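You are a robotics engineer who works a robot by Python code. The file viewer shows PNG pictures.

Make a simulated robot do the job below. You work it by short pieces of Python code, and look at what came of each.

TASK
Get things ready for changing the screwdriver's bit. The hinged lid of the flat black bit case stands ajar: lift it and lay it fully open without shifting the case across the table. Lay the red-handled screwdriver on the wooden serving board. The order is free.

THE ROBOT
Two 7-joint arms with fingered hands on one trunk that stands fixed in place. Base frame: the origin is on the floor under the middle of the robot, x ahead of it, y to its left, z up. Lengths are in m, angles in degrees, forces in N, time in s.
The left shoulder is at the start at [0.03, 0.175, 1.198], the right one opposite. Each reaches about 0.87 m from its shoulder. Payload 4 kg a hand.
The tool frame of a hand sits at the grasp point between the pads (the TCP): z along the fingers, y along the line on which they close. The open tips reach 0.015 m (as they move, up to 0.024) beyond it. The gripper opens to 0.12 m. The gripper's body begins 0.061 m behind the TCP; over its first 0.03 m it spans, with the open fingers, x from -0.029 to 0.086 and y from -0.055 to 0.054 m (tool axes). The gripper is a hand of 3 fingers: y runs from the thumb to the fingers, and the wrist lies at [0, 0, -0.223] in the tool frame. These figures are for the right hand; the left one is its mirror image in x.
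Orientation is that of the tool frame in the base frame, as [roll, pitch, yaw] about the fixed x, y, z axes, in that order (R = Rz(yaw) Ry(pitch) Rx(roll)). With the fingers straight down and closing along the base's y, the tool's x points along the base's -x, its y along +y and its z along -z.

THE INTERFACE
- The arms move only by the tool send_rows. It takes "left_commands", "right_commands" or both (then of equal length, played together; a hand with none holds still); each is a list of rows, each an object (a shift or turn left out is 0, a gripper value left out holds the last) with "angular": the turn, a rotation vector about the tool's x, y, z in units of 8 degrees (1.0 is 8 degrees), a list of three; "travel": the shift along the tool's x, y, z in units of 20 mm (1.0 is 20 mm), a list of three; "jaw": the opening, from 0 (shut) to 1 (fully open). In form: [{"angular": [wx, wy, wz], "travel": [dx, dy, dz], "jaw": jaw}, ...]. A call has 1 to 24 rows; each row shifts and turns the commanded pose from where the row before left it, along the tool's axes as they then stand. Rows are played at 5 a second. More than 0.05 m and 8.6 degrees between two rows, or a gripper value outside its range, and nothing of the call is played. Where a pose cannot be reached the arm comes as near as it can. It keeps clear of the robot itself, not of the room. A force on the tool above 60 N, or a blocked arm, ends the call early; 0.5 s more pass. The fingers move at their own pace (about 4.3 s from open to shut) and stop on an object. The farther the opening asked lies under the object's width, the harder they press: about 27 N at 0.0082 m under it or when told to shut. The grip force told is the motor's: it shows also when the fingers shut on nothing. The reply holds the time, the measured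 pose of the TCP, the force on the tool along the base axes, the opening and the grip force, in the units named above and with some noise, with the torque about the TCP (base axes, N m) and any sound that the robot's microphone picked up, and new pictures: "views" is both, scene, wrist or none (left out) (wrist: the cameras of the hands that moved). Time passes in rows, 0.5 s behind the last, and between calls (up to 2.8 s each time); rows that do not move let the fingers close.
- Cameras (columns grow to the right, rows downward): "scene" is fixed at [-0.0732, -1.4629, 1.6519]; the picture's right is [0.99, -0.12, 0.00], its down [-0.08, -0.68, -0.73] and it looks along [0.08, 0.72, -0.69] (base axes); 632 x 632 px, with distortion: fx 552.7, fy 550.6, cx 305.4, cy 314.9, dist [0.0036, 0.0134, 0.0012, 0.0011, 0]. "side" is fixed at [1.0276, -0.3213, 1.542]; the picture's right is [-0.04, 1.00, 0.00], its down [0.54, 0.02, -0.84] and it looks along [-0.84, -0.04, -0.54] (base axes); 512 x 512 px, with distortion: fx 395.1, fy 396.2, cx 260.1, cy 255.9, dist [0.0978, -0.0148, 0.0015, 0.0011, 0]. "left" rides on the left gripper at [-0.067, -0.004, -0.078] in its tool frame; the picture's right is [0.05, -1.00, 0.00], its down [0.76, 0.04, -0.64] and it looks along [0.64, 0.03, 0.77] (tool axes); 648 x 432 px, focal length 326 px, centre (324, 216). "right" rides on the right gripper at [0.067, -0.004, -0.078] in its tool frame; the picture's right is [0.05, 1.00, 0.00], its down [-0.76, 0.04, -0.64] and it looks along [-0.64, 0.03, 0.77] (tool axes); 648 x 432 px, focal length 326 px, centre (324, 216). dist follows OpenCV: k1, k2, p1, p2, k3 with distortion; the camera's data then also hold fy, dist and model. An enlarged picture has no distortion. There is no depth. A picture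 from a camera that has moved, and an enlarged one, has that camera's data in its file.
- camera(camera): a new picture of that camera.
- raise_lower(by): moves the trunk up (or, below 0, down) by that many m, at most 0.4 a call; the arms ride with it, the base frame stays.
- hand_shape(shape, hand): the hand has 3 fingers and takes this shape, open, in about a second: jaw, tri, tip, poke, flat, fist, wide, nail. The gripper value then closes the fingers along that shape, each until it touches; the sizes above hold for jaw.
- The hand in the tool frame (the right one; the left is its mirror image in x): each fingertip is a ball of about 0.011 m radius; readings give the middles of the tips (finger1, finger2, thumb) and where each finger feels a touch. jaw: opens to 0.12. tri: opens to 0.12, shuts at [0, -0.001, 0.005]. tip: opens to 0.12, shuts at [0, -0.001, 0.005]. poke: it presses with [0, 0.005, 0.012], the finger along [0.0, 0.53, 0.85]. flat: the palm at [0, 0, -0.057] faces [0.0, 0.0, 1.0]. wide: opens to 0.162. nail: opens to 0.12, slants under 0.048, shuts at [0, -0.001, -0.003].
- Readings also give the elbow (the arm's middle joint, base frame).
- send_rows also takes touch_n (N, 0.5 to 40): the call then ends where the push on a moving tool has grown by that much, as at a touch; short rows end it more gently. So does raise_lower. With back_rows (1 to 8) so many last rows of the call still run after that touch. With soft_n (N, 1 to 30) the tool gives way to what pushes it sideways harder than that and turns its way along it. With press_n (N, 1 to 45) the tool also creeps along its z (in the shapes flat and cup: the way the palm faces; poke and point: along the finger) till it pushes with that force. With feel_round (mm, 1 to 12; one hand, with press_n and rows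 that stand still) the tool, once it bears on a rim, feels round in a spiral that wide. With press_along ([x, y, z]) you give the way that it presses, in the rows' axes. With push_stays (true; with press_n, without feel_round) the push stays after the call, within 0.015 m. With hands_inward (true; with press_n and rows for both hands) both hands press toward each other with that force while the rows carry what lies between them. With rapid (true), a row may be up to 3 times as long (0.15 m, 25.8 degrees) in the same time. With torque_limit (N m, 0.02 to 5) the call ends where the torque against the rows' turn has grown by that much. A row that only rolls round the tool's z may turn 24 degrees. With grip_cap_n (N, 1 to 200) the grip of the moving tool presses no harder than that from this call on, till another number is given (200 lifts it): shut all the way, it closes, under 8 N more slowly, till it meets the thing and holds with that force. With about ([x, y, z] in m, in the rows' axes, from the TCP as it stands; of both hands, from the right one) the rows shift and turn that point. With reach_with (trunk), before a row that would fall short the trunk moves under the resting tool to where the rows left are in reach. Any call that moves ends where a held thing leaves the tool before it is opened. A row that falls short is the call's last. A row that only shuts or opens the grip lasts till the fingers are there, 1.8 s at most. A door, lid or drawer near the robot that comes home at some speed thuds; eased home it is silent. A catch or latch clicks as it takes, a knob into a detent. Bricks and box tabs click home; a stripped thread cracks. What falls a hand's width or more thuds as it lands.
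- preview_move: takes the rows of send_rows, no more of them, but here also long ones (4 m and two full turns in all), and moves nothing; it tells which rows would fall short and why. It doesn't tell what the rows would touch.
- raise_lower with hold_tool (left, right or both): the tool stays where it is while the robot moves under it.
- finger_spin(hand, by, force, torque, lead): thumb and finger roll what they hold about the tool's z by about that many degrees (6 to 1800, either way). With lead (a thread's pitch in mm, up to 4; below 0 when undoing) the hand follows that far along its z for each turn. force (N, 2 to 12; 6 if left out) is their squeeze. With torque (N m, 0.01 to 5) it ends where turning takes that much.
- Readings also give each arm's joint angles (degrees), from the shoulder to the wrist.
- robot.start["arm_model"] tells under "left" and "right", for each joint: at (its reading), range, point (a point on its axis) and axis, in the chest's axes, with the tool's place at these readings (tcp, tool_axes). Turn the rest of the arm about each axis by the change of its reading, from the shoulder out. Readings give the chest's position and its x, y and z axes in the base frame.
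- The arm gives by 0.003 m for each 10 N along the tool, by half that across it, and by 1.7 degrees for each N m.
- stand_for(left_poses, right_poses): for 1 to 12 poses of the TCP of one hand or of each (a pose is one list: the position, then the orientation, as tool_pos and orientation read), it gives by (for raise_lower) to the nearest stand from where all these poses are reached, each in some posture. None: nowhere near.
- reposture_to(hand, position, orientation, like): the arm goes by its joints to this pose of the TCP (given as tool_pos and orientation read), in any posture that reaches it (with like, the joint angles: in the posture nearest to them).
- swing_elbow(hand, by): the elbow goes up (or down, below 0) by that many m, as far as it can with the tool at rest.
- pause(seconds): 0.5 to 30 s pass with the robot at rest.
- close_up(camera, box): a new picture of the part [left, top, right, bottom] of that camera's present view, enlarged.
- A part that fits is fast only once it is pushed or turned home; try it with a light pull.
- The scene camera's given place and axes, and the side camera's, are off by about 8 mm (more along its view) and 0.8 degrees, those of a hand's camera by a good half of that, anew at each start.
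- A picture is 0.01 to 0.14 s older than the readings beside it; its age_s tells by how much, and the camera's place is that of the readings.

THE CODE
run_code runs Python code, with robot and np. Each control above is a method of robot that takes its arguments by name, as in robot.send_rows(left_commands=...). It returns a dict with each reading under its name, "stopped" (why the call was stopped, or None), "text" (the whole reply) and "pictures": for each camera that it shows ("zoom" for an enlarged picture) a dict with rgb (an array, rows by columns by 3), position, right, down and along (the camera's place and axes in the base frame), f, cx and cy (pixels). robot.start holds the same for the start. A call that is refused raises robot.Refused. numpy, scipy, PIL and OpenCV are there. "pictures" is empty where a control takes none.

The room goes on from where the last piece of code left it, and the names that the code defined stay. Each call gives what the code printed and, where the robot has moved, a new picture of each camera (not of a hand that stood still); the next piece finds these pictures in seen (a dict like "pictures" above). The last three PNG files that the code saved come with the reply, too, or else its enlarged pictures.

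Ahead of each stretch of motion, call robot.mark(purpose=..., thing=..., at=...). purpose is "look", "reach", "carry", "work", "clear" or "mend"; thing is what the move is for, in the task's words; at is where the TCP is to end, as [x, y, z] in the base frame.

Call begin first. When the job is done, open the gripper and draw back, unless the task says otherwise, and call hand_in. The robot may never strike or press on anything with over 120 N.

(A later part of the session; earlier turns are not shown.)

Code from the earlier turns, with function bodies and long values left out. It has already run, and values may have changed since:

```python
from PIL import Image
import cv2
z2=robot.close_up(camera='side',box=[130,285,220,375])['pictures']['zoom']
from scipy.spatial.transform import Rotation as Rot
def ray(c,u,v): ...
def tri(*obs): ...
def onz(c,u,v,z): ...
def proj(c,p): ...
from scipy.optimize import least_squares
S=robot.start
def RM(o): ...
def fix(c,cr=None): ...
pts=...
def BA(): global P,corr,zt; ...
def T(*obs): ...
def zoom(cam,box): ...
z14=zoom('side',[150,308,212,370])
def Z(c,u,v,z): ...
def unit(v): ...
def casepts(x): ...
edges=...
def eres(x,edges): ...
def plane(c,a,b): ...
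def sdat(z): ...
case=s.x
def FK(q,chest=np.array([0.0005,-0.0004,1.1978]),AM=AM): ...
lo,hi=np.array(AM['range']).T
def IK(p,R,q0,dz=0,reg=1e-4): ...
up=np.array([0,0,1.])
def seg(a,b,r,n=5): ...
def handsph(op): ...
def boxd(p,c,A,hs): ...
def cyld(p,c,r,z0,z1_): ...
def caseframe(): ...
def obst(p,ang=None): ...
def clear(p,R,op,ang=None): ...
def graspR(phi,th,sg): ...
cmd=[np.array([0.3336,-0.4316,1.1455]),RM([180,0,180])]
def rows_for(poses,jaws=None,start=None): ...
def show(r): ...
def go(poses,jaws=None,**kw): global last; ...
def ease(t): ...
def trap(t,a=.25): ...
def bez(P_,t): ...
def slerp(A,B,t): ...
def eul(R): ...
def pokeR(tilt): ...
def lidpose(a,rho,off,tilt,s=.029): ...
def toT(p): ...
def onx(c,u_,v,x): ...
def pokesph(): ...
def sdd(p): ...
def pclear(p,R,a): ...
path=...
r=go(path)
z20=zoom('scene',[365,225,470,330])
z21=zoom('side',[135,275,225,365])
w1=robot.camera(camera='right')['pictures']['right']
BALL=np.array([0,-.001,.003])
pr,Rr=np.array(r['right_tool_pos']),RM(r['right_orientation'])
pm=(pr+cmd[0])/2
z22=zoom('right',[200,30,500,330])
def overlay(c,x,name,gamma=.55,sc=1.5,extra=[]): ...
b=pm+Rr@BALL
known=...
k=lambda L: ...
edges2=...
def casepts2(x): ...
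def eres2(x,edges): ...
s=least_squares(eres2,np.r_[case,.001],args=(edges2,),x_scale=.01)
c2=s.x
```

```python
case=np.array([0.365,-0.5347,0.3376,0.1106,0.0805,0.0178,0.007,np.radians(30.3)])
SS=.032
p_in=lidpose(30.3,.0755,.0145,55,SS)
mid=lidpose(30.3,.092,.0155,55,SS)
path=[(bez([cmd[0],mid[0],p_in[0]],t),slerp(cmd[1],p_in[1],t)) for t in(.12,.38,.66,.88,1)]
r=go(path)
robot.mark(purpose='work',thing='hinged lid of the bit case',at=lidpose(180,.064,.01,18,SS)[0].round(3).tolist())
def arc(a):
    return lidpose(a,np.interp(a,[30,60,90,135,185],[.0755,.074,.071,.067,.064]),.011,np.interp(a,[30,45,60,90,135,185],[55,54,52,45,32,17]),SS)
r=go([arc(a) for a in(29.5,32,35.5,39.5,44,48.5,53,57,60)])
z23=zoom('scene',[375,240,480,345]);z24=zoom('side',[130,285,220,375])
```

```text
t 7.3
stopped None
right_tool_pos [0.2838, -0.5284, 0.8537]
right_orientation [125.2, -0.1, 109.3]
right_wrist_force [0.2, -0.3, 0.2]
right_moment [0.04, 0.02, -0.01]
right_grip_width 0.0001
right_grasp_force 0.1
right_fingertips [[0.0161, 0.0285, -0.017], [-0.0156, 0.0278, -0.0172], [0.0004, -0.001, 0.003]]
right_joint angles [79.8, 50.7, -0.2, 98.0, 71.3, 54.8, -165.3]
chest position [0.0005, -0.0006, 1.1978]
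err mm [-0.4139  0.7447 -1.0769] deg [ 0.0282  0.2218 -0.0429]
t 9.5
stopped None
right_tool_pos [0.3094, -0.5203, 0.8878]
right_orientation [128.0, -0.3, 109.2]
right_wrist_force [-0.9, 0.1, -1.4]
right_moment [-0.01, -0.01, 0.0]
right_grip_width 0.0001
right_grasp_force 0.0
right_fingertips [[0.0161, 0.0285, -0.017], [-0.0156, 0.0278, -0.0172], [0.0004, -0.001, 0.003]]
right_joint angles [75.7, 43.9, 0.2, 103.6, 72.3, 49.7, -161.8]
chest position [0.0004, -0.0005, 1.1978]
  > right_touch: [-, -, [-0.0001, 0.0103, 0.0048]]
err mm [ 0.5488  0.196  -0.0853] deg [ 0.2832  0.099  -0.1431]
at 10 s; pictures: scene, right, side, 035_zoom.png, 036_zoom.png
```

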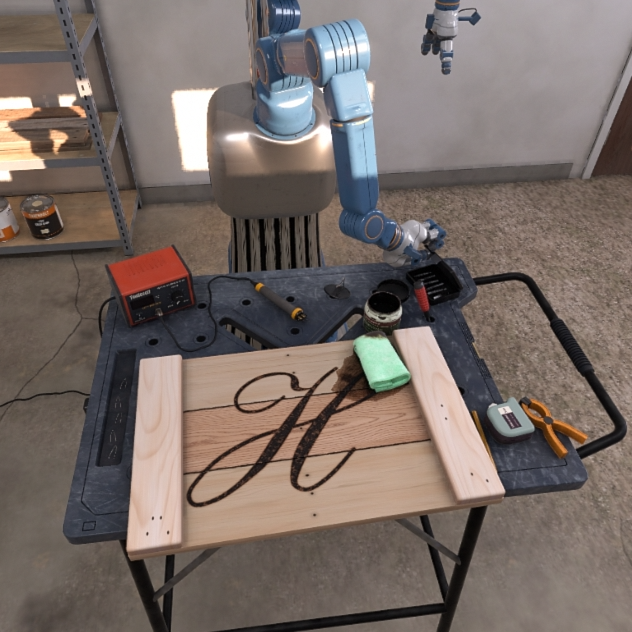

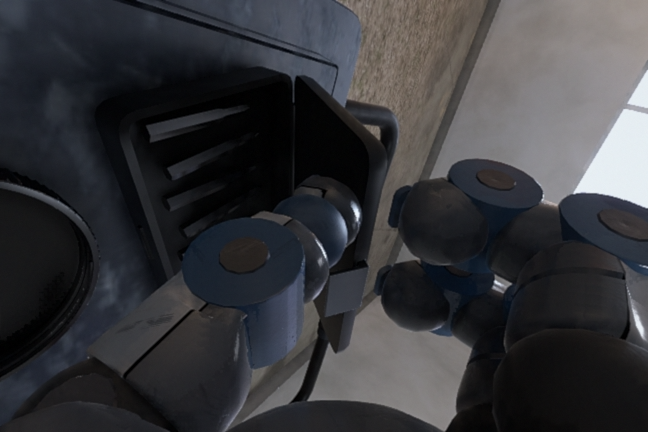

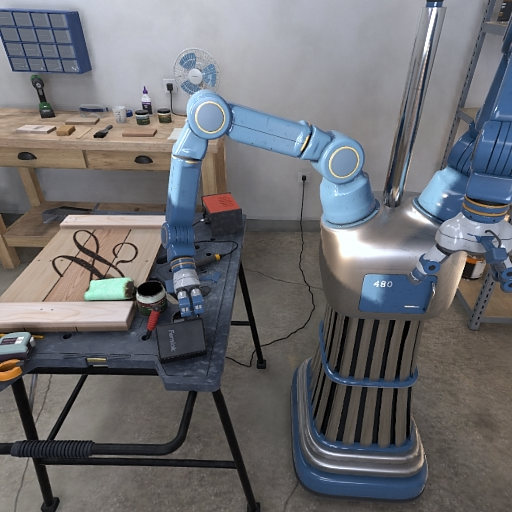

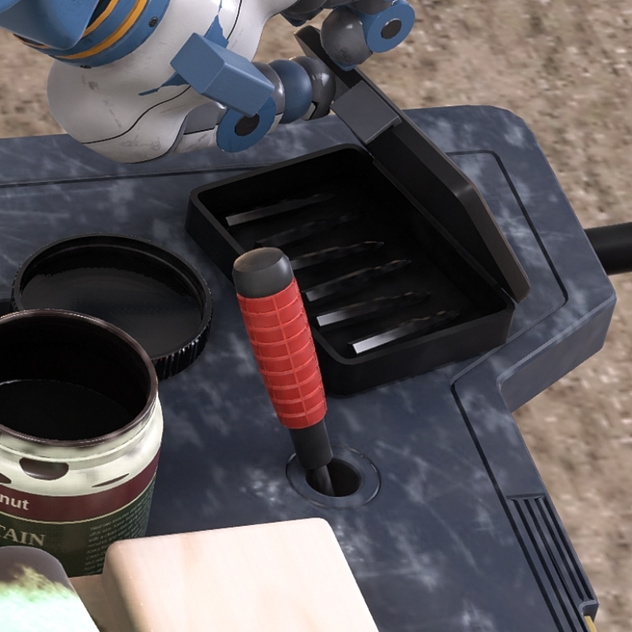

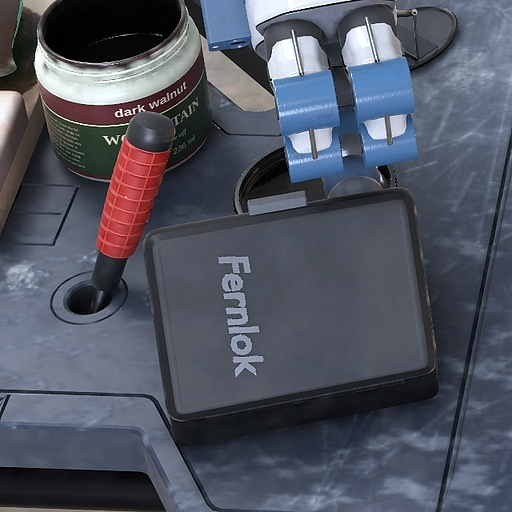

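```python
print(r['text'])
z25=zoom('right',[220,50,460,370]);z26=zoom('scene',[400,238,470,308])
def bright(c,name,g=.45,sc=1.5):
    im=(255*(c['rgb']/255.)**g).astype(np.uint8);Image.fromarray(cv2.resize(im,None,fx=sc,fy=sc,interpolation=cv2.INTER_CUBIC)).save(name)
bright(z25,'a.png');bright(z26,'b.png')
t1=T((z23,400,118),(z24,249,199))[0];t2=T((z23,364,80),(z24,305,191))[0]
H,o,h=caseframe()
for t in(P['tab1'],P['tab2'],t1,t2):
    d=t-H;print(t,d@o,d@h,d[2],np.hypot(d@o,d[2]),np.degrees(np.arctan2(d[2],-d@o)))
for a,b in[((208,414),(209,417)),((405,371),(406,381))]:
    print(Z(z2,*a,.827),Z(z24,*b,.827))
```

```text
t: 9.5
left_tool_pos: [0.4489, -0.0058, 1.1309]
left_orientation: [-180.0, 0.0, -180.0]
left_wrist_force: [-0.4, -0.1, -0.3]
left_moment: [-0.03, 0.01, 0.01]
left_grip_width: 0.12
left_grasp_force: 0.1
left_shape: jaw
left_fingertips: [[-0.0149, 0.071, 0.0054], [0.0156, 0.0715, 0.0054], [-0.0011, -0.071, 0.0032]]
left_joint angles: [-47.2, 36.7, -26.6, 96.3, -3.2, 58.5, 116.1]
left_elbow: [0.1954, 0.1159, 1.4832]
right_tool_pos: [0.3094, -0.5203, 0.8878]
right_orientation: [128.0, -0.3, 109.2]
right_wrist_force: [-0.9, 0.1, -1.4]
right_moment: [-0.01, -0.01, 0.0]
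right_grip_width: 0.0001
right_grasp_force: 0.0
right_shape: poke
right_fingertips: [[0.0161, 0.0285, -0.017], [-0.0156, 0.0278, -0.0172], [0.0004, -0.001, 0.003]]
right_touch: [-, -, [-0.0001, 0.0103, 0.0048]]
right_joint angles: [75.7, 43.9, 0.2, 103.6, 72.3, 49.7, -161.8]
right_elbow: [0.0953, -0.4836, 1.3165]
right joints allow a turn about the tool's z of: [330.0, -10.0]
trunk travel left (down, up): [-0.26, 0.28]
chest position: [0.0004, -0.0005, 1.1978]
chest axes: [[1.0, 0.0, -0.0003], [0.0, 1.0, 0.0001], [0.0003, -0.0001, 1.0]]
[ 0.303  -0.5702  0.8731] -0.07022439384056456 -0.013006326932379441 0.04647559303918192 0.0842107251994565 33.497208973053134
[ 0.295  -0.5475  0.873 ] -0.07029503700397616 0.011120043114955498 0.04635759414144347 0.08420462435028833 33.403724987882484
[ 0.3311 -0.5593  0.9018] -0.04010408358792791 -0.011957238079492599 0.07511777272840925 0.08515290541199667 61.90301028139298
[ 0.3247 -0.5366  0.9019] -0.03864732529973175 0.011560020725914494 0.07524879196829637 0.08459312292090433 62.815241453853496
[ 0.3793 -0.5736  0.827 ] [ 0.3809 -0.5728  0.827 ]
[ 0.352  -0.4956  0.827 ] [ 0.3577 -0.4943  0.827 ]
at 10 s; pictures: a.png, b.png
```

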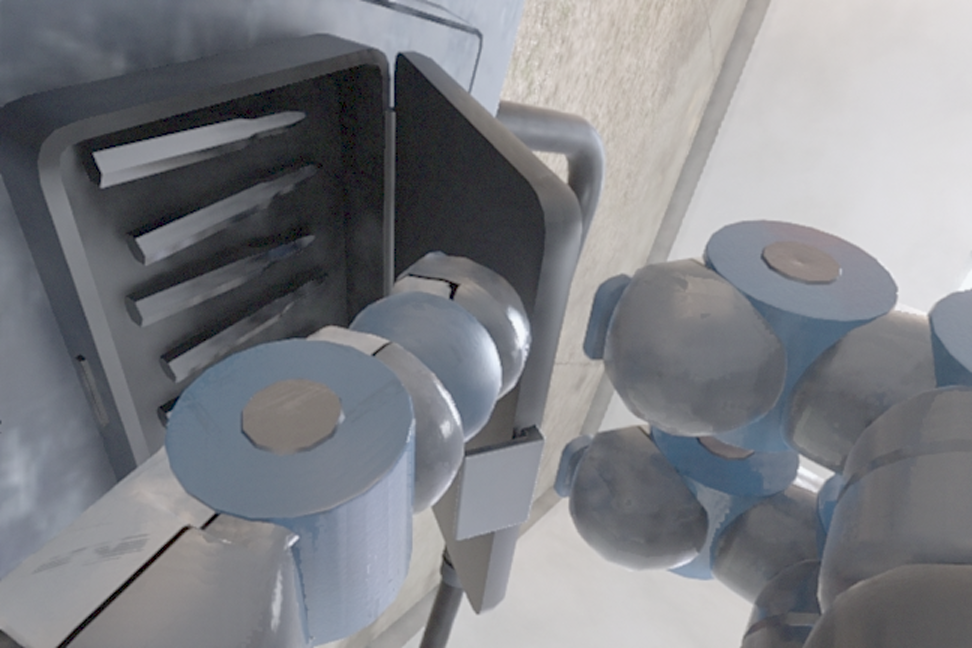

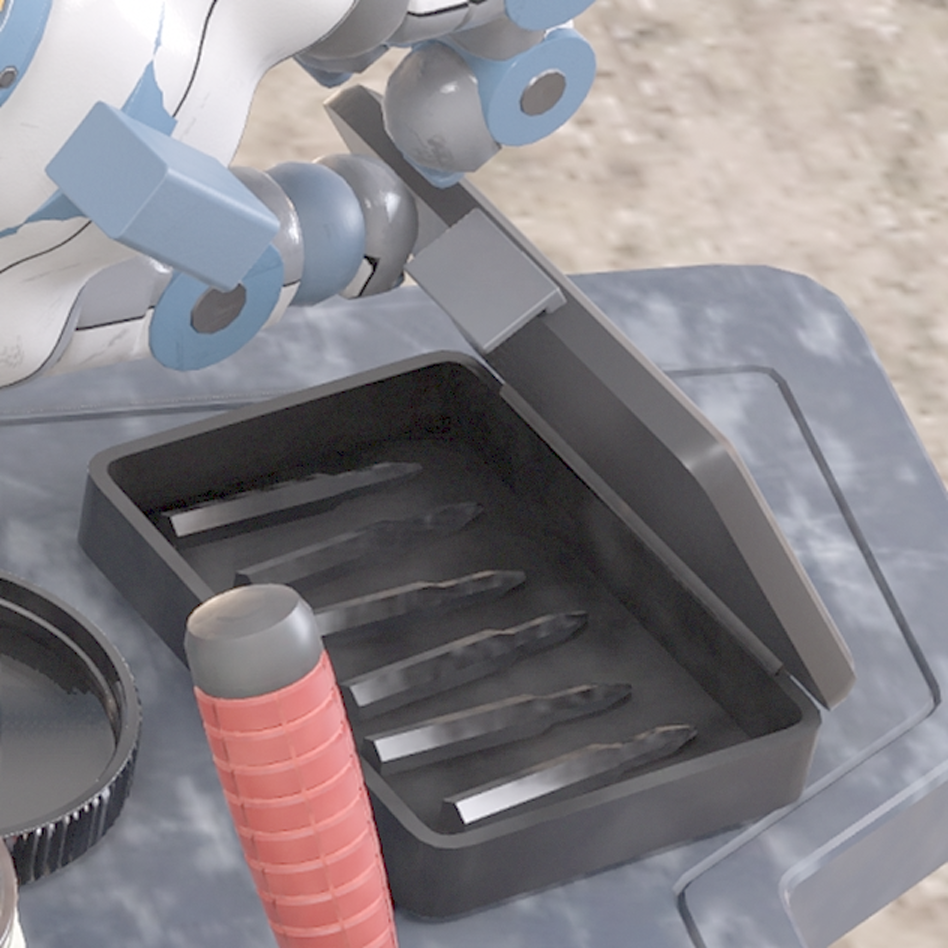

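```python
k=lambda L:[(a/1.5,b/1.5) for a,b in L]
edges3=[(z26,'btfp','bthp',k([(112,452),(425,354)])),(z26,'btfm','bthm',k([(475,847),(795,734)])),(z26,'bbfm','bbhm',k([(465,916),(785,807)])),
(z26,'bbfm','bbfp',k([(85,552),(180,658)])),(z26,'btfm','btfp',k([(100,495),(190,597),(400,825)])),
(z25,'btfp','bthp',k([(75,126),(350,50)])),(z25,'bbfp','bbhp',k([(35,97),(305,36)])),(z25,'btfp','btfm',k([(44,200),(133,460)])),(z25,'bbfp','bbfm',k([(20,220),(112,472)])),
(z24,'bbhm','bbhp',[(195,444),(425,402)]),
(z26,'lbfm','lbhm',k([(705,490),(820,695)])),(z26,'lbfm','lbfp',k([(335,125),(670,445)])),(z25,'lbhp','lbfp',k([(420,72),(520,172)])),(z25,'lbfp','lbfm',k([(541,260),(516,420),(478,590)]))]
def f(y):
    x=c2.copy();x[[0,1,2,7,3]]=y;return eres2(x,edges3)
s=least_squares(f,c2[[0,1,2,7,3]],x_scale=.01);print(s.x,np.degrees(s.x[2:4]),np.round(s.fun,1))
c3=c2.copy();c3[[0,1,2,7,3]]=s.x
print(casepts2(c3))
print('rim pts',T((z26,112/1.5,457/1.5),(z25,68/1.5,139/1.5)),T((z26,440/1.5,356/1.5),(z25,370/1.5,57/1.5)))
case[[0,1,2,7]]=c3[[0,1,2,7]];H,o,h=caseframe()
print('table edge',Z(z23,200,126,zt),Z(z23,480,106,zt))
AL=S['arm_model']['left'];qL0=np.array(S['left_joint angles'])
def IKL(p,R,q0,dz=0,reg=1e-3):
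    ch=np.array([0.0005,-0.0004,1.1978+dz])
    def r_(q):
        a,b,_=FK(q,ch,AL);return np.r_[a-p,.2*Rot.from_matrix(b.T@R).as_rotvec(),reg*np.radians(q-q0)]
    s=least_squares(r_,np.clip(q0,lo+3.1,hi-3.1),bounds=(lo+3,hi-3),max_nfev=80)
    return s.x,np.linalg.norm(s.fun[:6])
THL=np.array([-.0005,-.0715,.003])
def leftR(e,yw,roll=0):
    e,yw,roll=np.radians([e,yw,roll]);f_=-h*np.cos(yw)-o*np.sin(yw);z=f_*np.cos(e)-up*np.sin(e);y=np.cross(up,f_)
    return np.array([np.cross(y,z),y,z]).T@Rot.from_rotvec([0,0,roll]).as_matrix()
def leftsph():
    L=[]
    for x in(.015,-.015): L+=seg([x,.071,.005],[x,.057,-.028],.013)+seg([x,.057,-.028],[x,.036,-.062],.015)
    L+=seg(THL,[0,-.06,-.026],.0115)+seg([0,-.059,-.028],[0,-.04,-.062],.017)
    for zz in(-.087,-.1): L+=seg([0,-.028,zz],[0,.028,zz],.033)
    L+=seg([0,0,-.12],[0,0,-.15],.035,2)+seg([0,0,-.18],[0,0,-.24],.05)+seg([-.03,0,-.085],[-.072,0,-.085],.018)+seg([.046,0,-.08],[.046,0,-.11],.011)
    return np.array([p for p,r in L]),np.array([r for p,r in L])
def hh(pl_,Rl_,pr_,Rr_):
    a,ra=leftsph();b,rb=pokesph();b=np.vstack([b,BALL]);rb=np.r_[rb,.011]
    a=pl_+a@Rl_.T;b=pr_+b@Rr_.T
    return round(float((np.linalg.norm(a[:,None]-b[None],axis=2)-ra[:,None]-rb[None]).min())*1000)
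rim=H-.045*o+.052*h;rim[2]=zt+.0173
for e in(25,35,45):
  for yw in(0,15,30):
    for roll in(0,20,-20):
      R=leftR(e,yw,roll);p=rim+.011*up-R@THL
      q,er=IKL(p,R,qL0);a,ra=leftsph();a=p+a@R.T
      print(e,yw,roll,p,np.round(q),round(er,3),[hh(p,R,*arc(a_)) for a_ in(60,80,100,120,140,160,180)],'lid',min(round(float((obst(a,np.radians(an))['lid']-ra).min())*1000) for an in range(55,190,10)),'minz',round((a[:,2]-ra).min(),3))
```

```text
[ 0.37   -0.5342  0.293   1.0113  0.1103] [16.788  57.9413] [-0.1 -1.1  1.4 -0.5  0.5 -0.6 -0.8 -0.5 -2.6 -2.7 -1.7  1.7 -0.3  2.3
  0.7 -1.4 -1.5 -3.  -2.3 -1.3 -0.7  1.5  1.4 -3.6 -1.1 -1.9 -2.3 -1.9
 -2.2 -0.8]
{'bthm': array([ 0.3833, -0.5878,  0.8262]), 'bbhm': array([ 0.3833, -0.5878,  0.8089]), 'lbhm': array([ 0.3845, -0.5874,  0.8285]), 'lthm': array([ 0.3899, -0.5858,  0.8321]), 'btfm': array([ 0.3089, -0.6103,  0.8262]), 'bbfm': array([ 0.3089, -0.6103,  0.8089]), 'lbfm': array([ 0.345 , -0.5993,  0.8944]), 'ltfm': array([ 0.3504, -0.5977,  0.8979]), 'bthp': array([ 0.3514, -0.4822,  0.8262]), 'bbhp': array([ 0.3514, -0.4822,  0.8089]), 'lbhp': array([ 0.3527, -0.4818,  0.8285]), 'lthp': array([ 0.3581, -0.4802,  0.8321]), 'btfp': array([ 0.277 , -0.5047,  0.8262]), 'bbfp': array([ 0.277 , -0.5047,  0.8089]), 'lbfp': array([ 0.3132, -0.4938,  0.8944]), 'ltfp': array([ 0.3186, -0.4921,  0.8979])}
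rim pts (array([ 0.2824, -0.5051,  0.8274]), [0.0017, 0.0017]) (array([ 0.3463, -0.4848,  0.8283]), [0.0015, 0.0015])
table edge [ 0.2991 -0.4436  0.8089] [ 0.4171 -0.4442  0.8089]
25 0 0 [ 0.3795 -0.474   0.838 ] [-54. 107.  -8.  54. -29. -31. 105.] 0.0 [30, 32, 24, 22, -6, -31, -23] lid 2 minz 0.809
25 0 20 [ 0.3786 -0.4851  0.8602] [-59. 105. -15.  55. -28. -31.  93.] 0.0 [24, 14, 15, -11, -32, -19, -26] lid 4 minz 0.826
25 0 -20 [ 0.3723 -0.4654  0.8158] [-50. 109.  -2.  54. -29. -31. 116.] 0.0 [30, 43, 43, 37, 27, 2, -20] lid 6 minz 0.766
25 15 0 [ 0.3833 -0.4923  0.838 ] [-46. 115.  -1.  31. -84. -29. 141.] 0.002 [30, 24, 6, 6, 4, -21, -32] lid -7 minz 0.809
25 15 20 [ 0.3795 -0.5027  0.8602] [-56. 115. -29.  32. -59. -37. 129.] 0.0 [21, 3, 2, -7, -28, -29, -29] lid -2 minz 0.826
25 15 -20 [ 0.3785 -0.4821  0.8158] [-44. 115.  -0.  35. -79. -29. 153.] 0.006 [30, 40, 28, 13, 12, 10, -12] lid -7 minz 0.766
25 30 0 [ 0.3822 -0.5109  0.838 ] [ -45.  115.   -0.   26. -104.  -35.  152.] 0.036 [29, 18, -9, -15, -14, -22, -26] lid -12 minz 0.809
25 30 20 [ 0.3758 -0.52    0.8602] [ -46.  115.   -0.   24. -106.  -36.  137.] 0.03 [18, -6, -12, -14, -29, -33, -32] lid -15 minz 0.826
25 30 -20 [ 0.3802 -0.4998  0.8158] [-43. 115.   0.  30.  79.  35. -13.] 0.038 [30, 36, 18, -8, -16, -11, -17] lid -13 minz 0.766
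35 0 0 [ 0.3796 -0.4741  0.8385] [-50. 104.   1.  53. -38. -14. 104.] 0.0 [29, 17, 5, 7, -9, -29, -25] lid 2 minz 0.81
35 0 20 [ 0.3797 -0.4888  0.8585] [-54. 103.  -2.  50. -46. -13.  97.] 0.0 [10, -7, -7, -12, -31, -22, -40] lid 2 minz 0.826
35 0 -20 [ 0.3712 -0.462   0.8185] [-48. 105.   4.  55. -30. -16. 111.] 0.0 [30, 38, 28, 22, 20, -6, -27] lid 9 minz 0.771
35 15 0 [ 0.3833 -0.4924  0.8385] [-43. 115.  18.  26.  37.  21.   1.] 0.0 [28, 10, -13, -12, -11, -24, -34] lid -7 minz 0.81
35 15 20 [ 0.3796 -0.5066  0.8585] [-45. 115.  20.  23.  28.  22. -10.] 0.0 [7, -17, -19, -18, -30, -30, -45] lid -2 minz 0.826
35 15 -20 [ 0.3784 -0.4786  0.8185] [-37. 115.  26.  33.  30.  16.  16.] 0.0 [29, 35, 13, -3, 2, -1, -18] lid -6 minz 0.771
35 30 0 [ 0.3822 -0.5111  0.8385] [-46. 115.   0.  22.  56.  33.  -9.] 0.033 [26, 7, -22, -20, -23, -40, -38] lid -13 minz 0.81
35 30 20 [ 0.3749 -0.5238  0.8585] [-48. 115.   0.  19.  54.  34. -24.] 0.031 [6, -24, -28, -29, -34, -34, -40] lid -16 minz 0.826
35 30 -20 [ 0.381  -0.4964  0.8185] [-45. 115.   0.  25.  60.  33.   6.] 0.031 [29, 31, 6, -22, -19, -19, -33] lid -12 minz 0.771
45 0 0 [ 0.3797 -0.4744  0.8389] [-47. 104.  12.  46. -26.   5.  82.] 0.0 [24, 4, -14, -12, -13, -31, -27] lid 1 minz 0.812
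45 0 20 [ 0.3807 -0.4922  0.8562] [-49. 106.  14.  39. -26.  11.  61.] 0.0 [3, -24, -27, -27, -33, -37, -48] lid 0 minz 0.826
45 0 -20 [ 0.3704 -0.4592  0.8217] [-48. 103.   8.  52. -21.  -0.  99.] 0.0 [28, 33, 13, 6, 9, -9, -30] lid 7 minz 0.778
45 15 0 [ 0.3833 -0.4927  0.8389] [-49. 115.   2.  19.  30.  28.  26.] 0.006 [22, 1, -25, -21, -27, -36, -39] lid -6 minz 0.812
45 15 20 [ 0.3797 -0.5101  0.8562] [-51. 115.   1.  17.  27.  29.  11.] 0.011 [2, -26, -23, -35, -43, -37, -44] lid -7 minz 0.826
45 15 -20 [ 0.3783 -0.4756  0.8217] [-43. 114.  21.  27.   3.  23.  50.] 0.0 [26, 28, 1, -17, -12, -15, -24] lid -5 minz 0.778
45 30 0 [ 0.3821 -0.5113  0.8389] [-49. 115.   0.  18.  37.  35.  10.] 0.036 [20, -2, -20, -24, -33, -46, -45] lid -15 minz 0.812
45 30 20 [ 0.3741 -0.5273  0.8562] [-51. 115.   1.  16.  35.  35.  -6.] 0.038 [-1, -18, -25, -41, -49, -45, -56] lid -16 minz 0.826
45 30 -20 [ 0.3817 -0.4935  0.8217] [-47. 115.   0.  21.  39.  34.  26.] 0.03 [25, 26, 0, -25, -19, -27, -48] lid -11 minz 0.778
at 10 s; pictures: none, as the robot has not moved
```

```python
def leftR2(e,yw):
    e,yw=np.radians([e,yw]);f_=-h*np.cos(yw)-o*np.sin(yw);z=f_*np.cos(e)-up*np.sin(e);y=-f_*np.sin(e)-up*np.cos(e)
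    return np.array([np.cross(y,z),y,z]).T
def tabled(p): return boxd(p,np.array([0,-.744,zt-.03]),np.eye(3),np.array([.44,.3,.03]))
rimA=np.array([0.2824,-0.5051]);rimB=np.array([0.3463,-0.4848])
print('rim h',(rimA-H[:2])@h[:2],(rimB-H[:2])@h[:2],(rimA-H[:2])@o[:2],(rimB-H[:2])@o[:2])
for e in(40,48,55):
  for yw in(-10,0,10):
      R=leftR2(e,yw);p=rim+.011*up-R@THL
      q,er=IKL(p,R,qL0);a,ra=leftsph();a=p+a@R.T
      print(e,yw,p,np.round(q),round(er,3),[hh(p,R,*arc(a_)) for a_ in(60,80,100,120,140,160,180)],'lid',min(round(float((obst(a,np.radians(an))['lid']-ra).min())*1000) for an in range(55,190,10)),'table',round((tabled(a)-ra).min(),3),FK(q,AM=AL)[2][3],FK(q,AM=AL)[2][5])
cmdL=[np.array([0.4487,-0.0057,1.131]),RM([180,0,180])]
RL=leftR2(48,0);pL=rim+.011*up-RL@THL
preL=pL+.014*up
N=22
pathL=[(bez([cmdL[0],[.43,-.26,1.08],preL+[0,.02,.07],preL],trap(t)),slerp(cmdL[1],RL,trap(t/.8))) for t in np.arange(1,N+1)/N]
for p,R in pathL[8:]:
    a,ra=leftsph();a=p+a@R.T;print(p,p+R@THL,hh(p,R,*cmd),round(float((obst(a)['lid']-ra).min())*1000),round((tabled(a)-ra).min(),3))
print(robot.preview_move(left_commands=rows_for(pathL+[(pL,RL)],start=cmdL))['text'])
```

```text
rim h 0.05317273204243585 0.054151253421682234 -0.07548659472503302 -0.008446737207953246
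40 -10 [ 0.2897 -0.4546  0.7843] [-59. 105.   5.  65.  19. -25. 149.] 0.0 [30, 43, 47, 51, 53, 52, 48] lid 19 table 0.015 [ 0.1881 -0.1196  1.1756] [ 0.2129 -0.3023  0.9274]
40 0 [ 0.2975 -0.4514  0.7843] [-47. 106.  14.  65.   2. -20. 142.] 0.0 [30, 43, 47, 51, 53, 52, 48] lid 18 table 0.017 [ 0.2343 -0.0883  1.163 ] [ 0.2482 -0.2881  0.9274]
40 10 [ 0.3057 -0.4496  0.7843] [-36. 108.  24.  61.  -8. -10. 129.] 0.0 [30, 43, 47, 49, 51, 50, 47] lid 17 table 0.017 [ 0.2676 -0.0531  1.1365] [ 0.2855 -0.2802  0.9274]
48 -10 [ 0.2866 -0.4484  0.7916] [-65. 102.  -2.  65.  30. -13. 149.] 0.0 [30, 38, 41, 48, 52, 52, 48] lid 19 table 0.017 [ 0.1656 -0.1314  1.1996] [ 0.2195 -0.3154  0.957 ]
48 0 [ 0.2955 -0.4448  0.7916] [-54. 102.   6.  65.  15. -10. 141.] 0.0 [30, 41, 43, 43, 46, 49, 48] lid 18 table 0.017 [ 0.2136 -0.1053  1.1922] [ 0.2525 -0.3022  0.957 ]
48 10 [ 0.3049 -0.4427  0.7916] [-45. 103.  14.  61.   7.  -3. 129.] 0.0 [30, 40, 43, 41, 38, 38, 38] lid 15 table 0.017 [ 0.2472 -0.0791  1.1749] [ 0.2873 -0.2948  0.957 ]
55 -10 [ 0.2843 -0.4438  0.7986] [-72. 101. -12.  63.  35.   1. 155.] 0.0 [28, 26, 28, 35, 43, 49, 47] lid 18 table 0.017 [ 0.1372 -0.1423  1.2099] [ 0.2267 -0.3298  0.9809]
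55 0 [ 0.294  -0.4398  0.7986] [-61. 100.  -3.  63.  24.   1. 143.] 0.0 [29, 33, 29, 30, 34, 40, 43] lid 15 table 0.017 [ 0.186  -0.1214  1.2091] [ 0.2571 -0.3176  0.9809]
55 10 [ 0.3043 -0.4376  0.7986] [-53. 100.   4.  59.  16.   6. 132.] 0.0 [29, 37, 33, 27, 26, 28, 31] lid 13 table 0.017 [ 0.22   -0.101   1.1973] [ 0.2892 -0.3108  0.9809]
[ 0.3912 -0.2531  1.0226] [ 0.4012 -0.32    1.0462] 197 230 0.256
[ 0.3782 -0.2844  0.9993] [ 0.3894 -0.3496  1.0266] 159 193 0.226
[ 0.3651 -0.3131  0.9754] [ 0.3774 -0.3764  1.0063] 124 157 0.197
[ 0.3522 -0.3392  0.9513] [ 0.3656 -0.4005  0.9858] 92 123 0.171
[ 0.3398 -0.3627  0.9273] [ 0.3542 -0.4217  0.9652] 63 92 0.138
[ 0.3283 -0.3835  0.9039] [ 0.3435 -0.4401  0.9449] 41 62 0.105
[ 0.318  -0.4014  0.8815] [ 0.3338 -0.4562  0.9247] 23 35 0.078
[ 0.3093 -0.4165  0.8604] [ 0.3254 -0.47    0.9051] 12 12 0.058
[ 0.3025 -0.4284  0.8414] [ 0.3189 -0.4812  0.8869] 17 -1 0.046
[ 0.2985 -0.4361  0.827 ] [ 0.3149 -0.4888  0.8726] 11 -1 0.038
[ 0.2965 -0.4407  0.8169] [ 0.3129 -0.4934  0.8625] 13 6 0.033
[ 0.2957 -0.4432  0.8104] [ 0.3121 -0.4959  0.856 ] 15 9 0.031
[ 0.2955 -0.4444  0.8067] [ 0.3119 -0.4971  0.8523] 18 12 0.03
[ 0.2955 -0.4448  0.8056] [ 0.3119 -0.4974  0.8512] 18 12 0.029
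every row is in reach
left fingertips at the last pose, as now bent (base frame): [[0.294, -0.394, 0.741], [0.266, -0.402, 0.741], [0.31, -0.499, 0.838]]
at 10 s; pictures: scene, side
```

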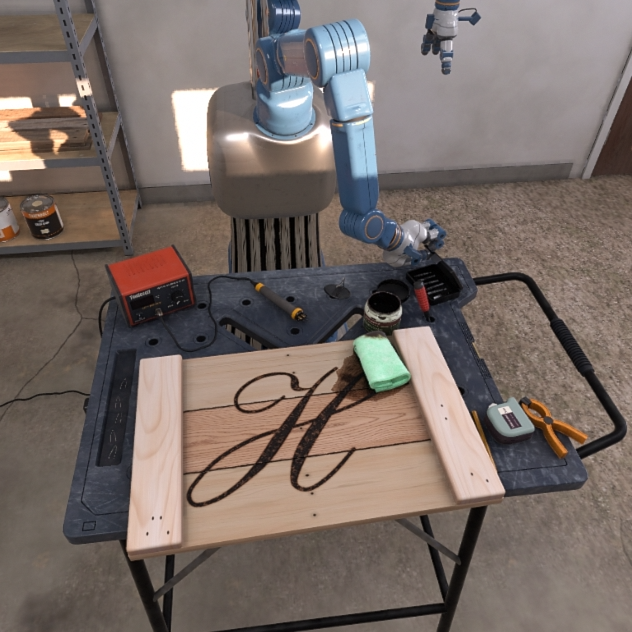

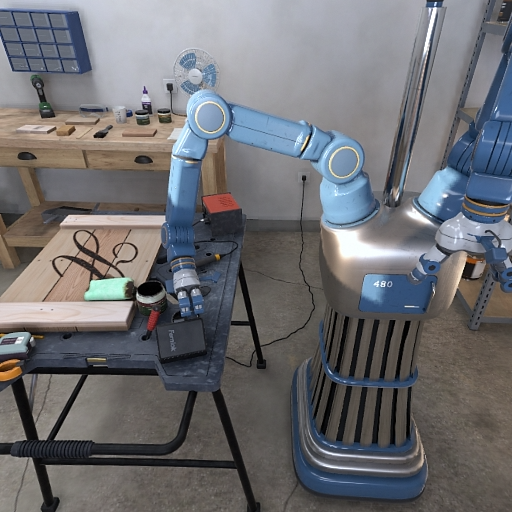

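```python
rim=H-.051*o+.0525*h;rim[2]=.827
RL=leftR2(45,4);pL=rim+.011*up-RL@THL
preL=pL+.010*up
N=22
pathL=[(bez([cmdL[0],[.42,-.24,1.04],preL+.06*h+.035*up,preL],trap(t,.3)),slerp(cmdL[1],RL,trap(t/.8))) for t in np.arange(1,N+1)/N]
cl=[]
for p,R in pathL:
    a,ra=leftsph();a=p+a@R.T;cl.append([hh(p,R,*cmd),round(float((obst(a)['lid']-ra).min())*1000),round((tabled(a)-ra).min()*1000),round(float((obst(a)['base']-ra).min())*1000)])
cl=np.array(cl);print(cl[-9:].T)
pv=robot.preview_move(left_commands=rows_for(pathL+[(pL,RL)],start=cmdL))['text'];print(pv)
def showL(r):
    for l in r['text'].split('\n'):
        if not l.startswith(('right_j','right_e','right_sh','right_fing','right_gr','chest axes','trunk')):print(l)
if cl[:,:3].min()>=14 and pv.startswith('every row'):
    robot.mark(purpose='reach',thing='flat black bit case, to hold it still',at=pL.round(3).tolist())
    r=robot.send_rows(left_commands=rows_for(pathL,start=cmdL));showL(r);cmdL[:]=pathL[-1];print(cmdL[0],eul(cmdL[1]))
    z27=zoom('scene',[375,225,480,330]);z28=zoom('side',[150,280,260,390])
```

```text
[[53 39 35 27 23 21 21 21 21]
 [58 36 21 14 15 17 18 19 19]
 [96 76 60 48 39 33 29 27 26]
 [96 72 51 35 23 16 12 10 10]]
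every row is in reach
left fingertips at the last pose, as now bent (base frame): [[0.296, -0.399, 0.736], [0.267, -0.406, 0.736], [0.304, -0.5, 0.838]]
t: 14.2
left_tool_pos: [0.2925, -0.4479, 0.7992]
left_orientation: [-135.0, -0.1, -167.4]
left_wrist_force: [0.3, 0.2, -0.4]
left_moment: [0.0, 0.01, 0.01]
left_grip_width: 0.12
left_grasp_force: 0.0
left_shape: jaw
left_fingertips: [[-0.0149, 0.071, 0.0054], [0.0156, 0.0715, 0.0054], [-0.0011, -0.071, 0.0032]]
left_joint angles: [-45.3, 102.3, 17.3, 66.6, 18.3, -12.7, 120.5]
left_elbow: [0.2467, -0.0818, 1.1783]
right_tool_pos: [0.3085, -0.5192, 0.8869]
right_orientation: [127.9, -0.2, 109.1]
right_wrist_force: [0.3, -0.1, -0.3]
right_moment: [0.01, 0.01, -0.01]
left joints allow a turn about the tool's z of: [160.0, -120.0]
chest position: [0.0002, 0.0004, 1.1975]
[ 0.2939 -0.4474  0.7996] [-135.       0.    -167.212]
at 14 s; pictures: scene, left, side, 044_zoom.png, 045_zoom.png
```

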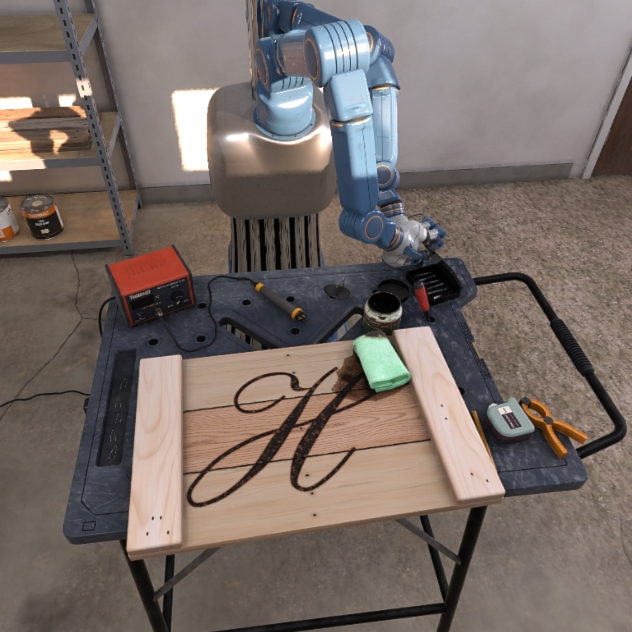

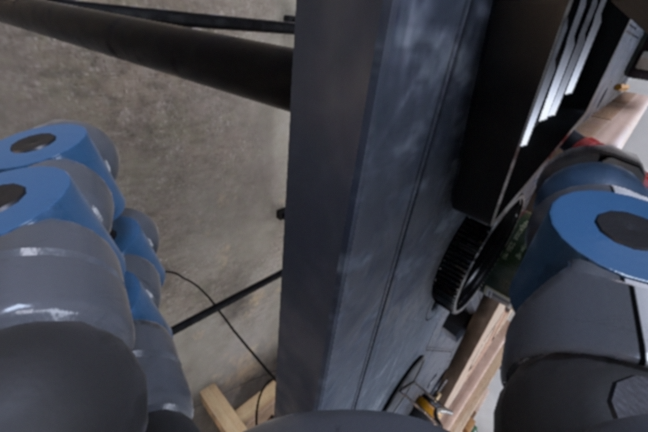

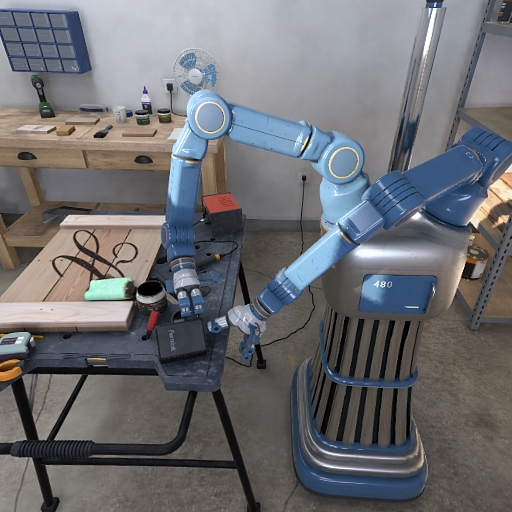

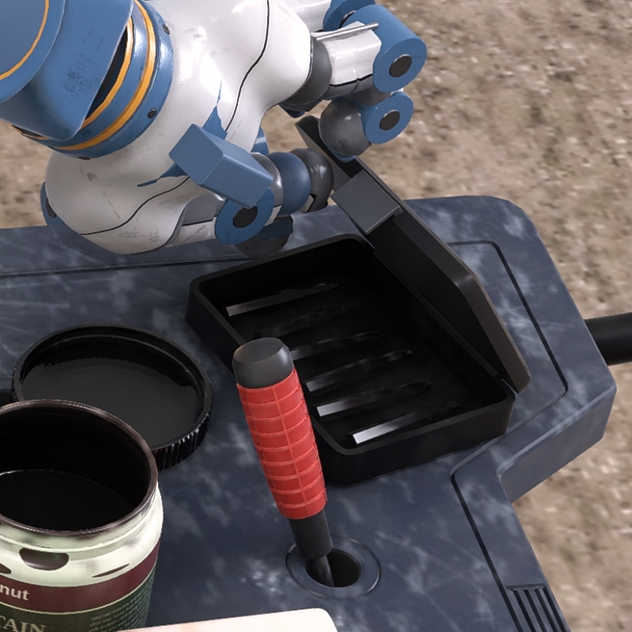

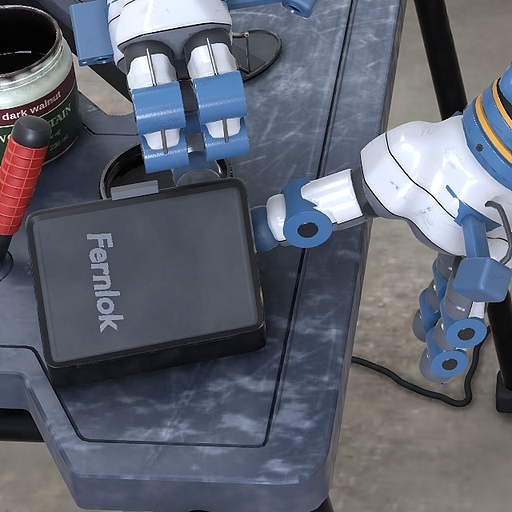

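```python
robot.mark(purpose='work',thing='flat black bit case, held down by its rim',at=pL.round(3).tolist())
r=robot.send_rows(left_commands=[{'travel':[0,0,0]}]*7,press_n=4,press_along=(RL.T@-up).tolist(),push_stays=True);showL(r);print(r['stopped'])
z29=zoom('scene',[375,225,480,330]);z30=zoom('side',[130,285,220,375])
```

```text
t: 16.0
left_tool_pos: [0.2936, -0.449, 0.7884]
left_orientation: [-134.9, -0.2, -167.3]
left_wrist_force: [0.0, 0.6, 0.6]
left_mean force: [-0.16, 0.15, 0.4]
left_still pressing with: 4
left_moment: [-0.09, -0.05, -0.04]
left_grip_width: 0.1201
left_grasp_force: 0.0
left_shape: jaw
left_fingertips: [[-0.0149, 0.071, 0.0054], [0.0156, 0.0715, 0.0054], [0.0004, -0.0736, 0.0024]]
left_touch: [-, -, [-0.0006, -0.0641, 0.0088]]
left_joint angles: [-44.7, 104.3, 17.8, 64.5, 17.5, -12.5, 120.0]
left_elbow: [0.246, -0.0798, 1.1673]
right_tool_pos: [0.3085, -0.5191, 0.887]
right_orientation: [127.9, -0.2, 109.1]
right_wrist_force: [0.1, 0.2, -0.5]
right_mean force: [0.02, -0.23, 0.06]
right_moment: [-0.02, -0.01, 0.02]
left joints allow a turn about the tool's z of: [160.0, -120.0]
chest position: [0.0002, 0.0006, 1.1975]
None
at 16 s; pictures: scene, left, side, 048_zoom.png, 049_zoom.png
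```

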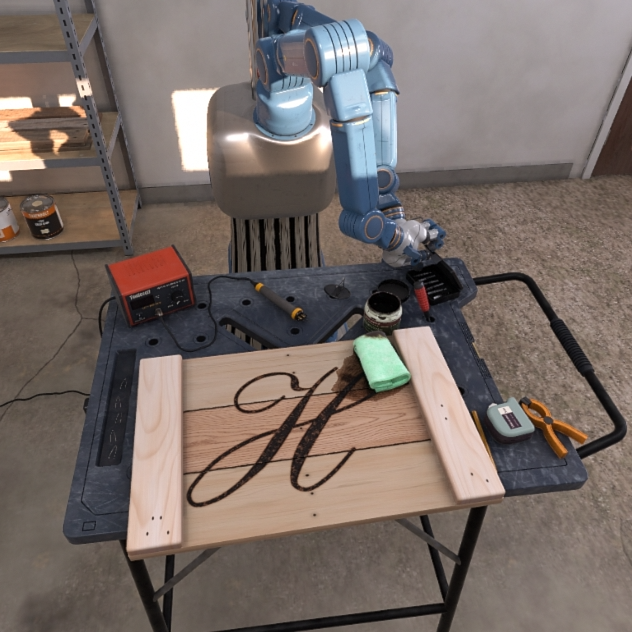

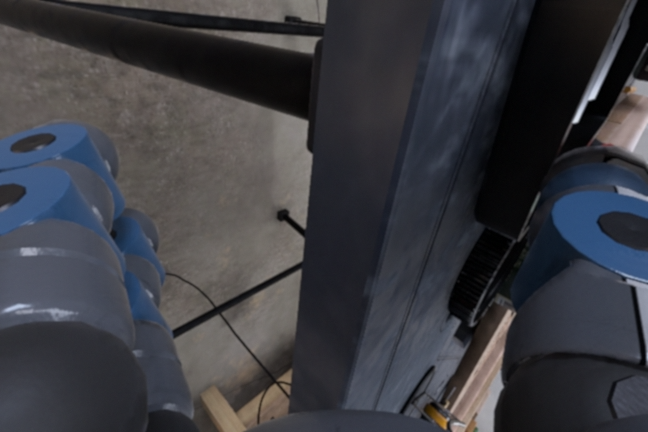

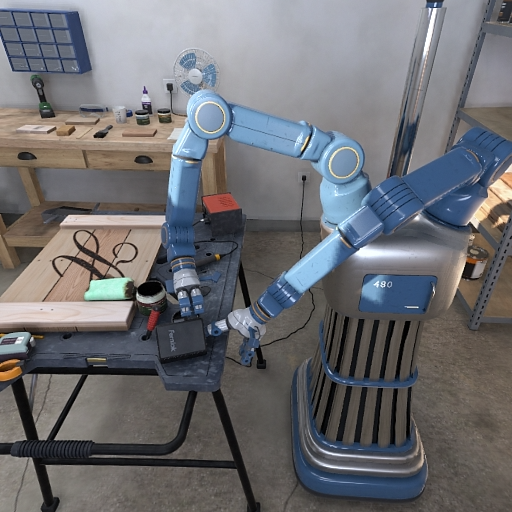

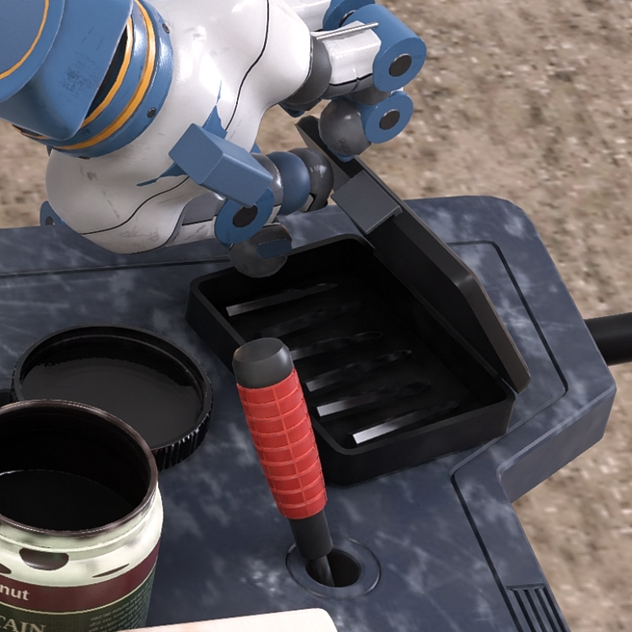

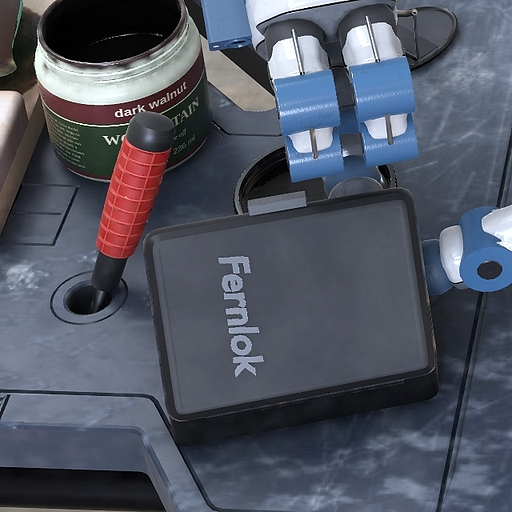

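```python
b=cmd[0]+cmd[1]@BALL-H;rad=np.hypot(b@o,b[2]);rho0=np.sqrt(rad**2-.011**2);a0=np.degrees(np.arctan2(b[2],-b@o)+np.arcsin(.011/rad));SS=b@h
print(rho0,a0,SS)
Rstart=cmd[1].copy()
def arc(a):
    p,R=lidpose(a,np.interp(a,[a0,120,185],[rho0,.0665,.062]),.011,np.interp(a,[a0,90,135,185],[52,45,32,17]),SS)
    R2=slerp(Rstart@pokeR(52).T,np.eye(3),min(1,(a-a0)/50))@R
    return p+R@BALL-R2@BALL,R2
robot.mark(purpose='work',thing='hinged lid of the bit case',at=arc(180)[0].round(3).tolist())
angs=a0+np.cumsum([.3,.7,1.5,2.5,3.5,4.5,5,5,5,5,5,5,4,2.5]);print(angs)
r=go([arc(a) for a in angs]);showL(r)
z31=zoom('scene',[375,225,480,330]);z32=zoom('side',[130,285,220,375])
```

```text
0.0781396099638489 55.95264555996048 0.030870904091071526
[ 56.2526  56.9526  58.4526  60.9526  64.4526  68.9526  73.9526  78.9526
  83.9526  88.9526  93.9526  98.9526 102.9526 105.4526]
t 19.3
stopped None
right_tool_pos [0.3672, -0.503, 0.8988]
right_orientation [139.4, -0.1, 107.0]
right_wrist_force [-1.3, 0.5, -0.3]
right_moment [0.0, 0.01, -0.03]
right_grip_width 0.0001
right_grasp_force 0.1
right_fingertips [[0.0161, 0.0285, -0.017], [-0.0156, 0.0278, -0.0172], [0.0004, -0.001, 0.003]]
right_joint angles [63.1, 38.5, -0.1, 106.9, 73.6, 32.7, -151.0]
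chest position [0.0001, 0.0006, 1.1975]
  > left_touch: [-, -, [0.0004, -0.0642, 0.009]]
  > right_touch: [-, -, [0.0, 0.0051, 0.0116]]
err mm [-0.259  -0.2662 -0.3695] deg [ 0.1143 -0.0322  0.1864]
t: 19.3
left_tool_pos: [0.2928, -0.4493, 0.7886]
left_orientation: [-134.5, 0.0, -167.3]
left_wrist_force: [0.5, -1.5, 3.7]
left_still pressing with: 4
left_moment: [-0.18, -0.04, 0.02]
left_grip_width: 0.1184
left_grasp_force: 0.0
left_shape: jaw
left_fingertips: [[-0.0149, 0.071, 0.0054], [0.0156, 0.0715, 0.0054], [-0.0001, -0.0715, 0.003]]
left_touch: [-, -, [0.0004, -0.0642, 0.009]]
left_joint angles: [-44.4, 104.5, 18.2, 64.3, 17.0, -12.7, 119.8]
left_elbow: [0.2466, -0.0774, 1.1645]
right_tool_pos: [0.3672, -0.503, 0.8988]
right_orientation: [139.4, -0.1, 107.0]
right_wrist_force: [-1.3, 0.5, -0.3]
right_moment: [0.0, 0.01, -0.03]
right_touch: [-, -, [0.0, 0.0051, 0.0116]]
right joints allow a turn about the tool's z of: [320.0, -140.0]
chest position: [0.0001, 0.0006, 1.1975]
at 19 s; pictures: scene, right, side, 052_zoom.png, 053_zoom.png
```

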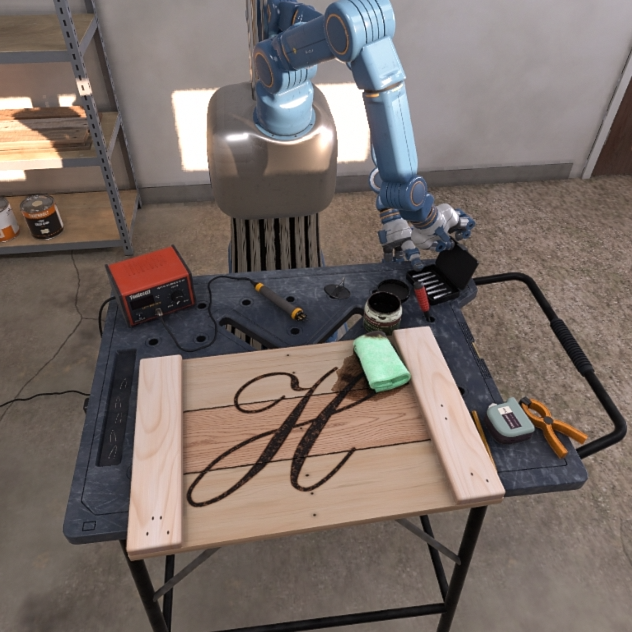

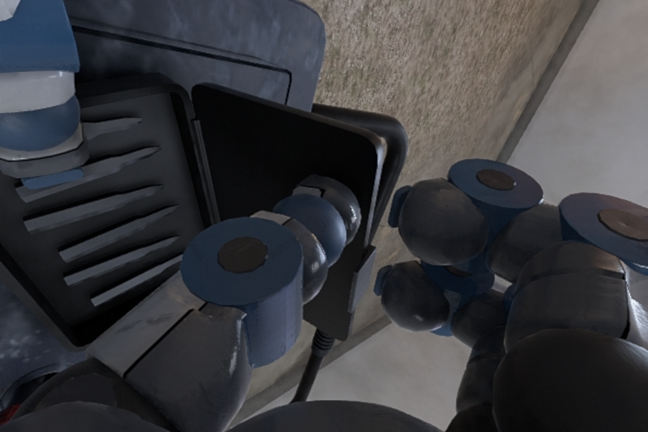

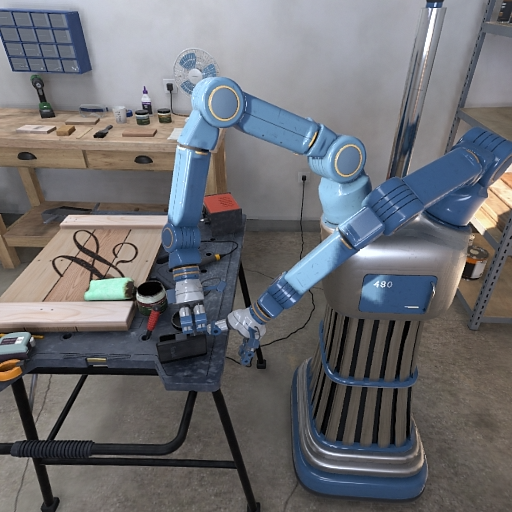

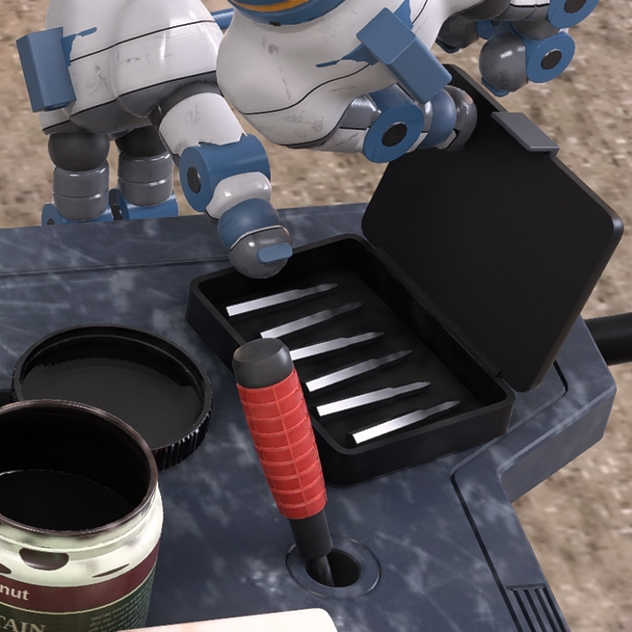

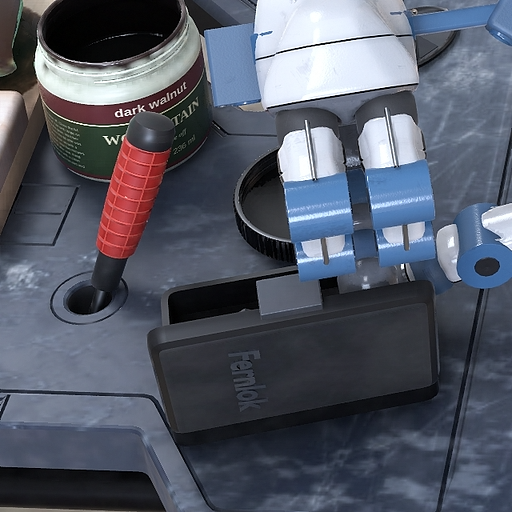

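```python
angs2=angs[-1]+np.cumsum([2,3.5]+[4.3]*14+[3.5,2.5,1.7,1.]);print(angs2)
r=go([arc(a) for a in angs2],touch_n=3);showL(r)
z33=zoom('scene',[395,225,500,330]);z34=zoom('side',[140,305,230,395])
```

```text
[107.4526 110.9526 115.2526 119.5526 123.8526 128.1526 132.4526 136.7526
 141.0526 145.3526 149.6526 153.9526 158.2526 162.5526 166.8526 171.1526
 174.6526 177.1526 178.8526 179.8526]
t 22.2
stopped stopped in row 12 (right hand): the force on the tool changed by as much as was asked; the commanded pose now lies on the row's line, as far along as the tool got
right_tool_pos [0.4066, -0.4898, 0.8739]
right_orientation [151.9, 0.0, 106.7]
right_wrist_force [-0.1, -0.5, 0.6]
right_moment [-0.01, -0.02, 0.0]
right_grip_width 0.0001
right_grasp_force 0.1
right_fingertips [[0.0161, 0.0285, -0.017], [-0.0156, 0.0278, -0.0172], [0.0004, -0.001, 0.003]]
right_joint angles [46.7, 41.8, -8.6, 102.0, 63.2, 22.4, -130.0]
chest position [0.0003, 0.0009, 1.1975]
  > left_touch: [-, -, [0.0, -0.0576, 0.0098]]
  > right_touch: [-, -, [-0.0075, -0.0035, 0.0158]]
err mm [0. 0. 0.] deg [0. 0. 0.]
t: 22.2
left_tool_pos: [0.2937, -0.4486, 0.7935]
left_orientation: [-134.4, -0.1, -167.1]
left_wrist_force: [0.8, -0.4, 5.0]
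left_still pressing with: 4
left_moment: [-0.19, -0.07, 0.0]
left_grip_width: 0.1184
left_grasp_force: 0.0
left_shape: jaw
left_fingertips: [[-0.0149, 0.071, 0.0054], [0.0156, 0.0715, 0.0054], [0.0006, -0.0657, 0.0043]]
left_touch: [-, -, [0.0, -0.0576, 0.0098]]
left_joint angles: [-44.4, 103.7, 18.2, 65.3, 17.4, -13.1, 119.9]
left_elbow: [0.2482, -0.0798, 1.1729]
right_tool_pos: [0.4066, -0.4898, 0.8739]
right_orientation: [151.9, 0.0, 106.7]
right_wrist_force: [-0.1, -0.5, 0.6]
right_moment: [-0.01, -0.02, 0.0]
right_touch: [-, -, [-0.0075, -0.0035, 0.0158]]
right joints allow a turn about the tool's z of: [310.0, -150.0]
chest position: [0.0003, 0.0009, 1.1975]
stopped in row 12 (right hand): the force on the tool changed by as much as was asked; the commanded pose now lies on the row's line, as far along as the tool got
at 22 s; pictures: scene, right, left, side, 056_zoom.png, 057_zoom.png
```

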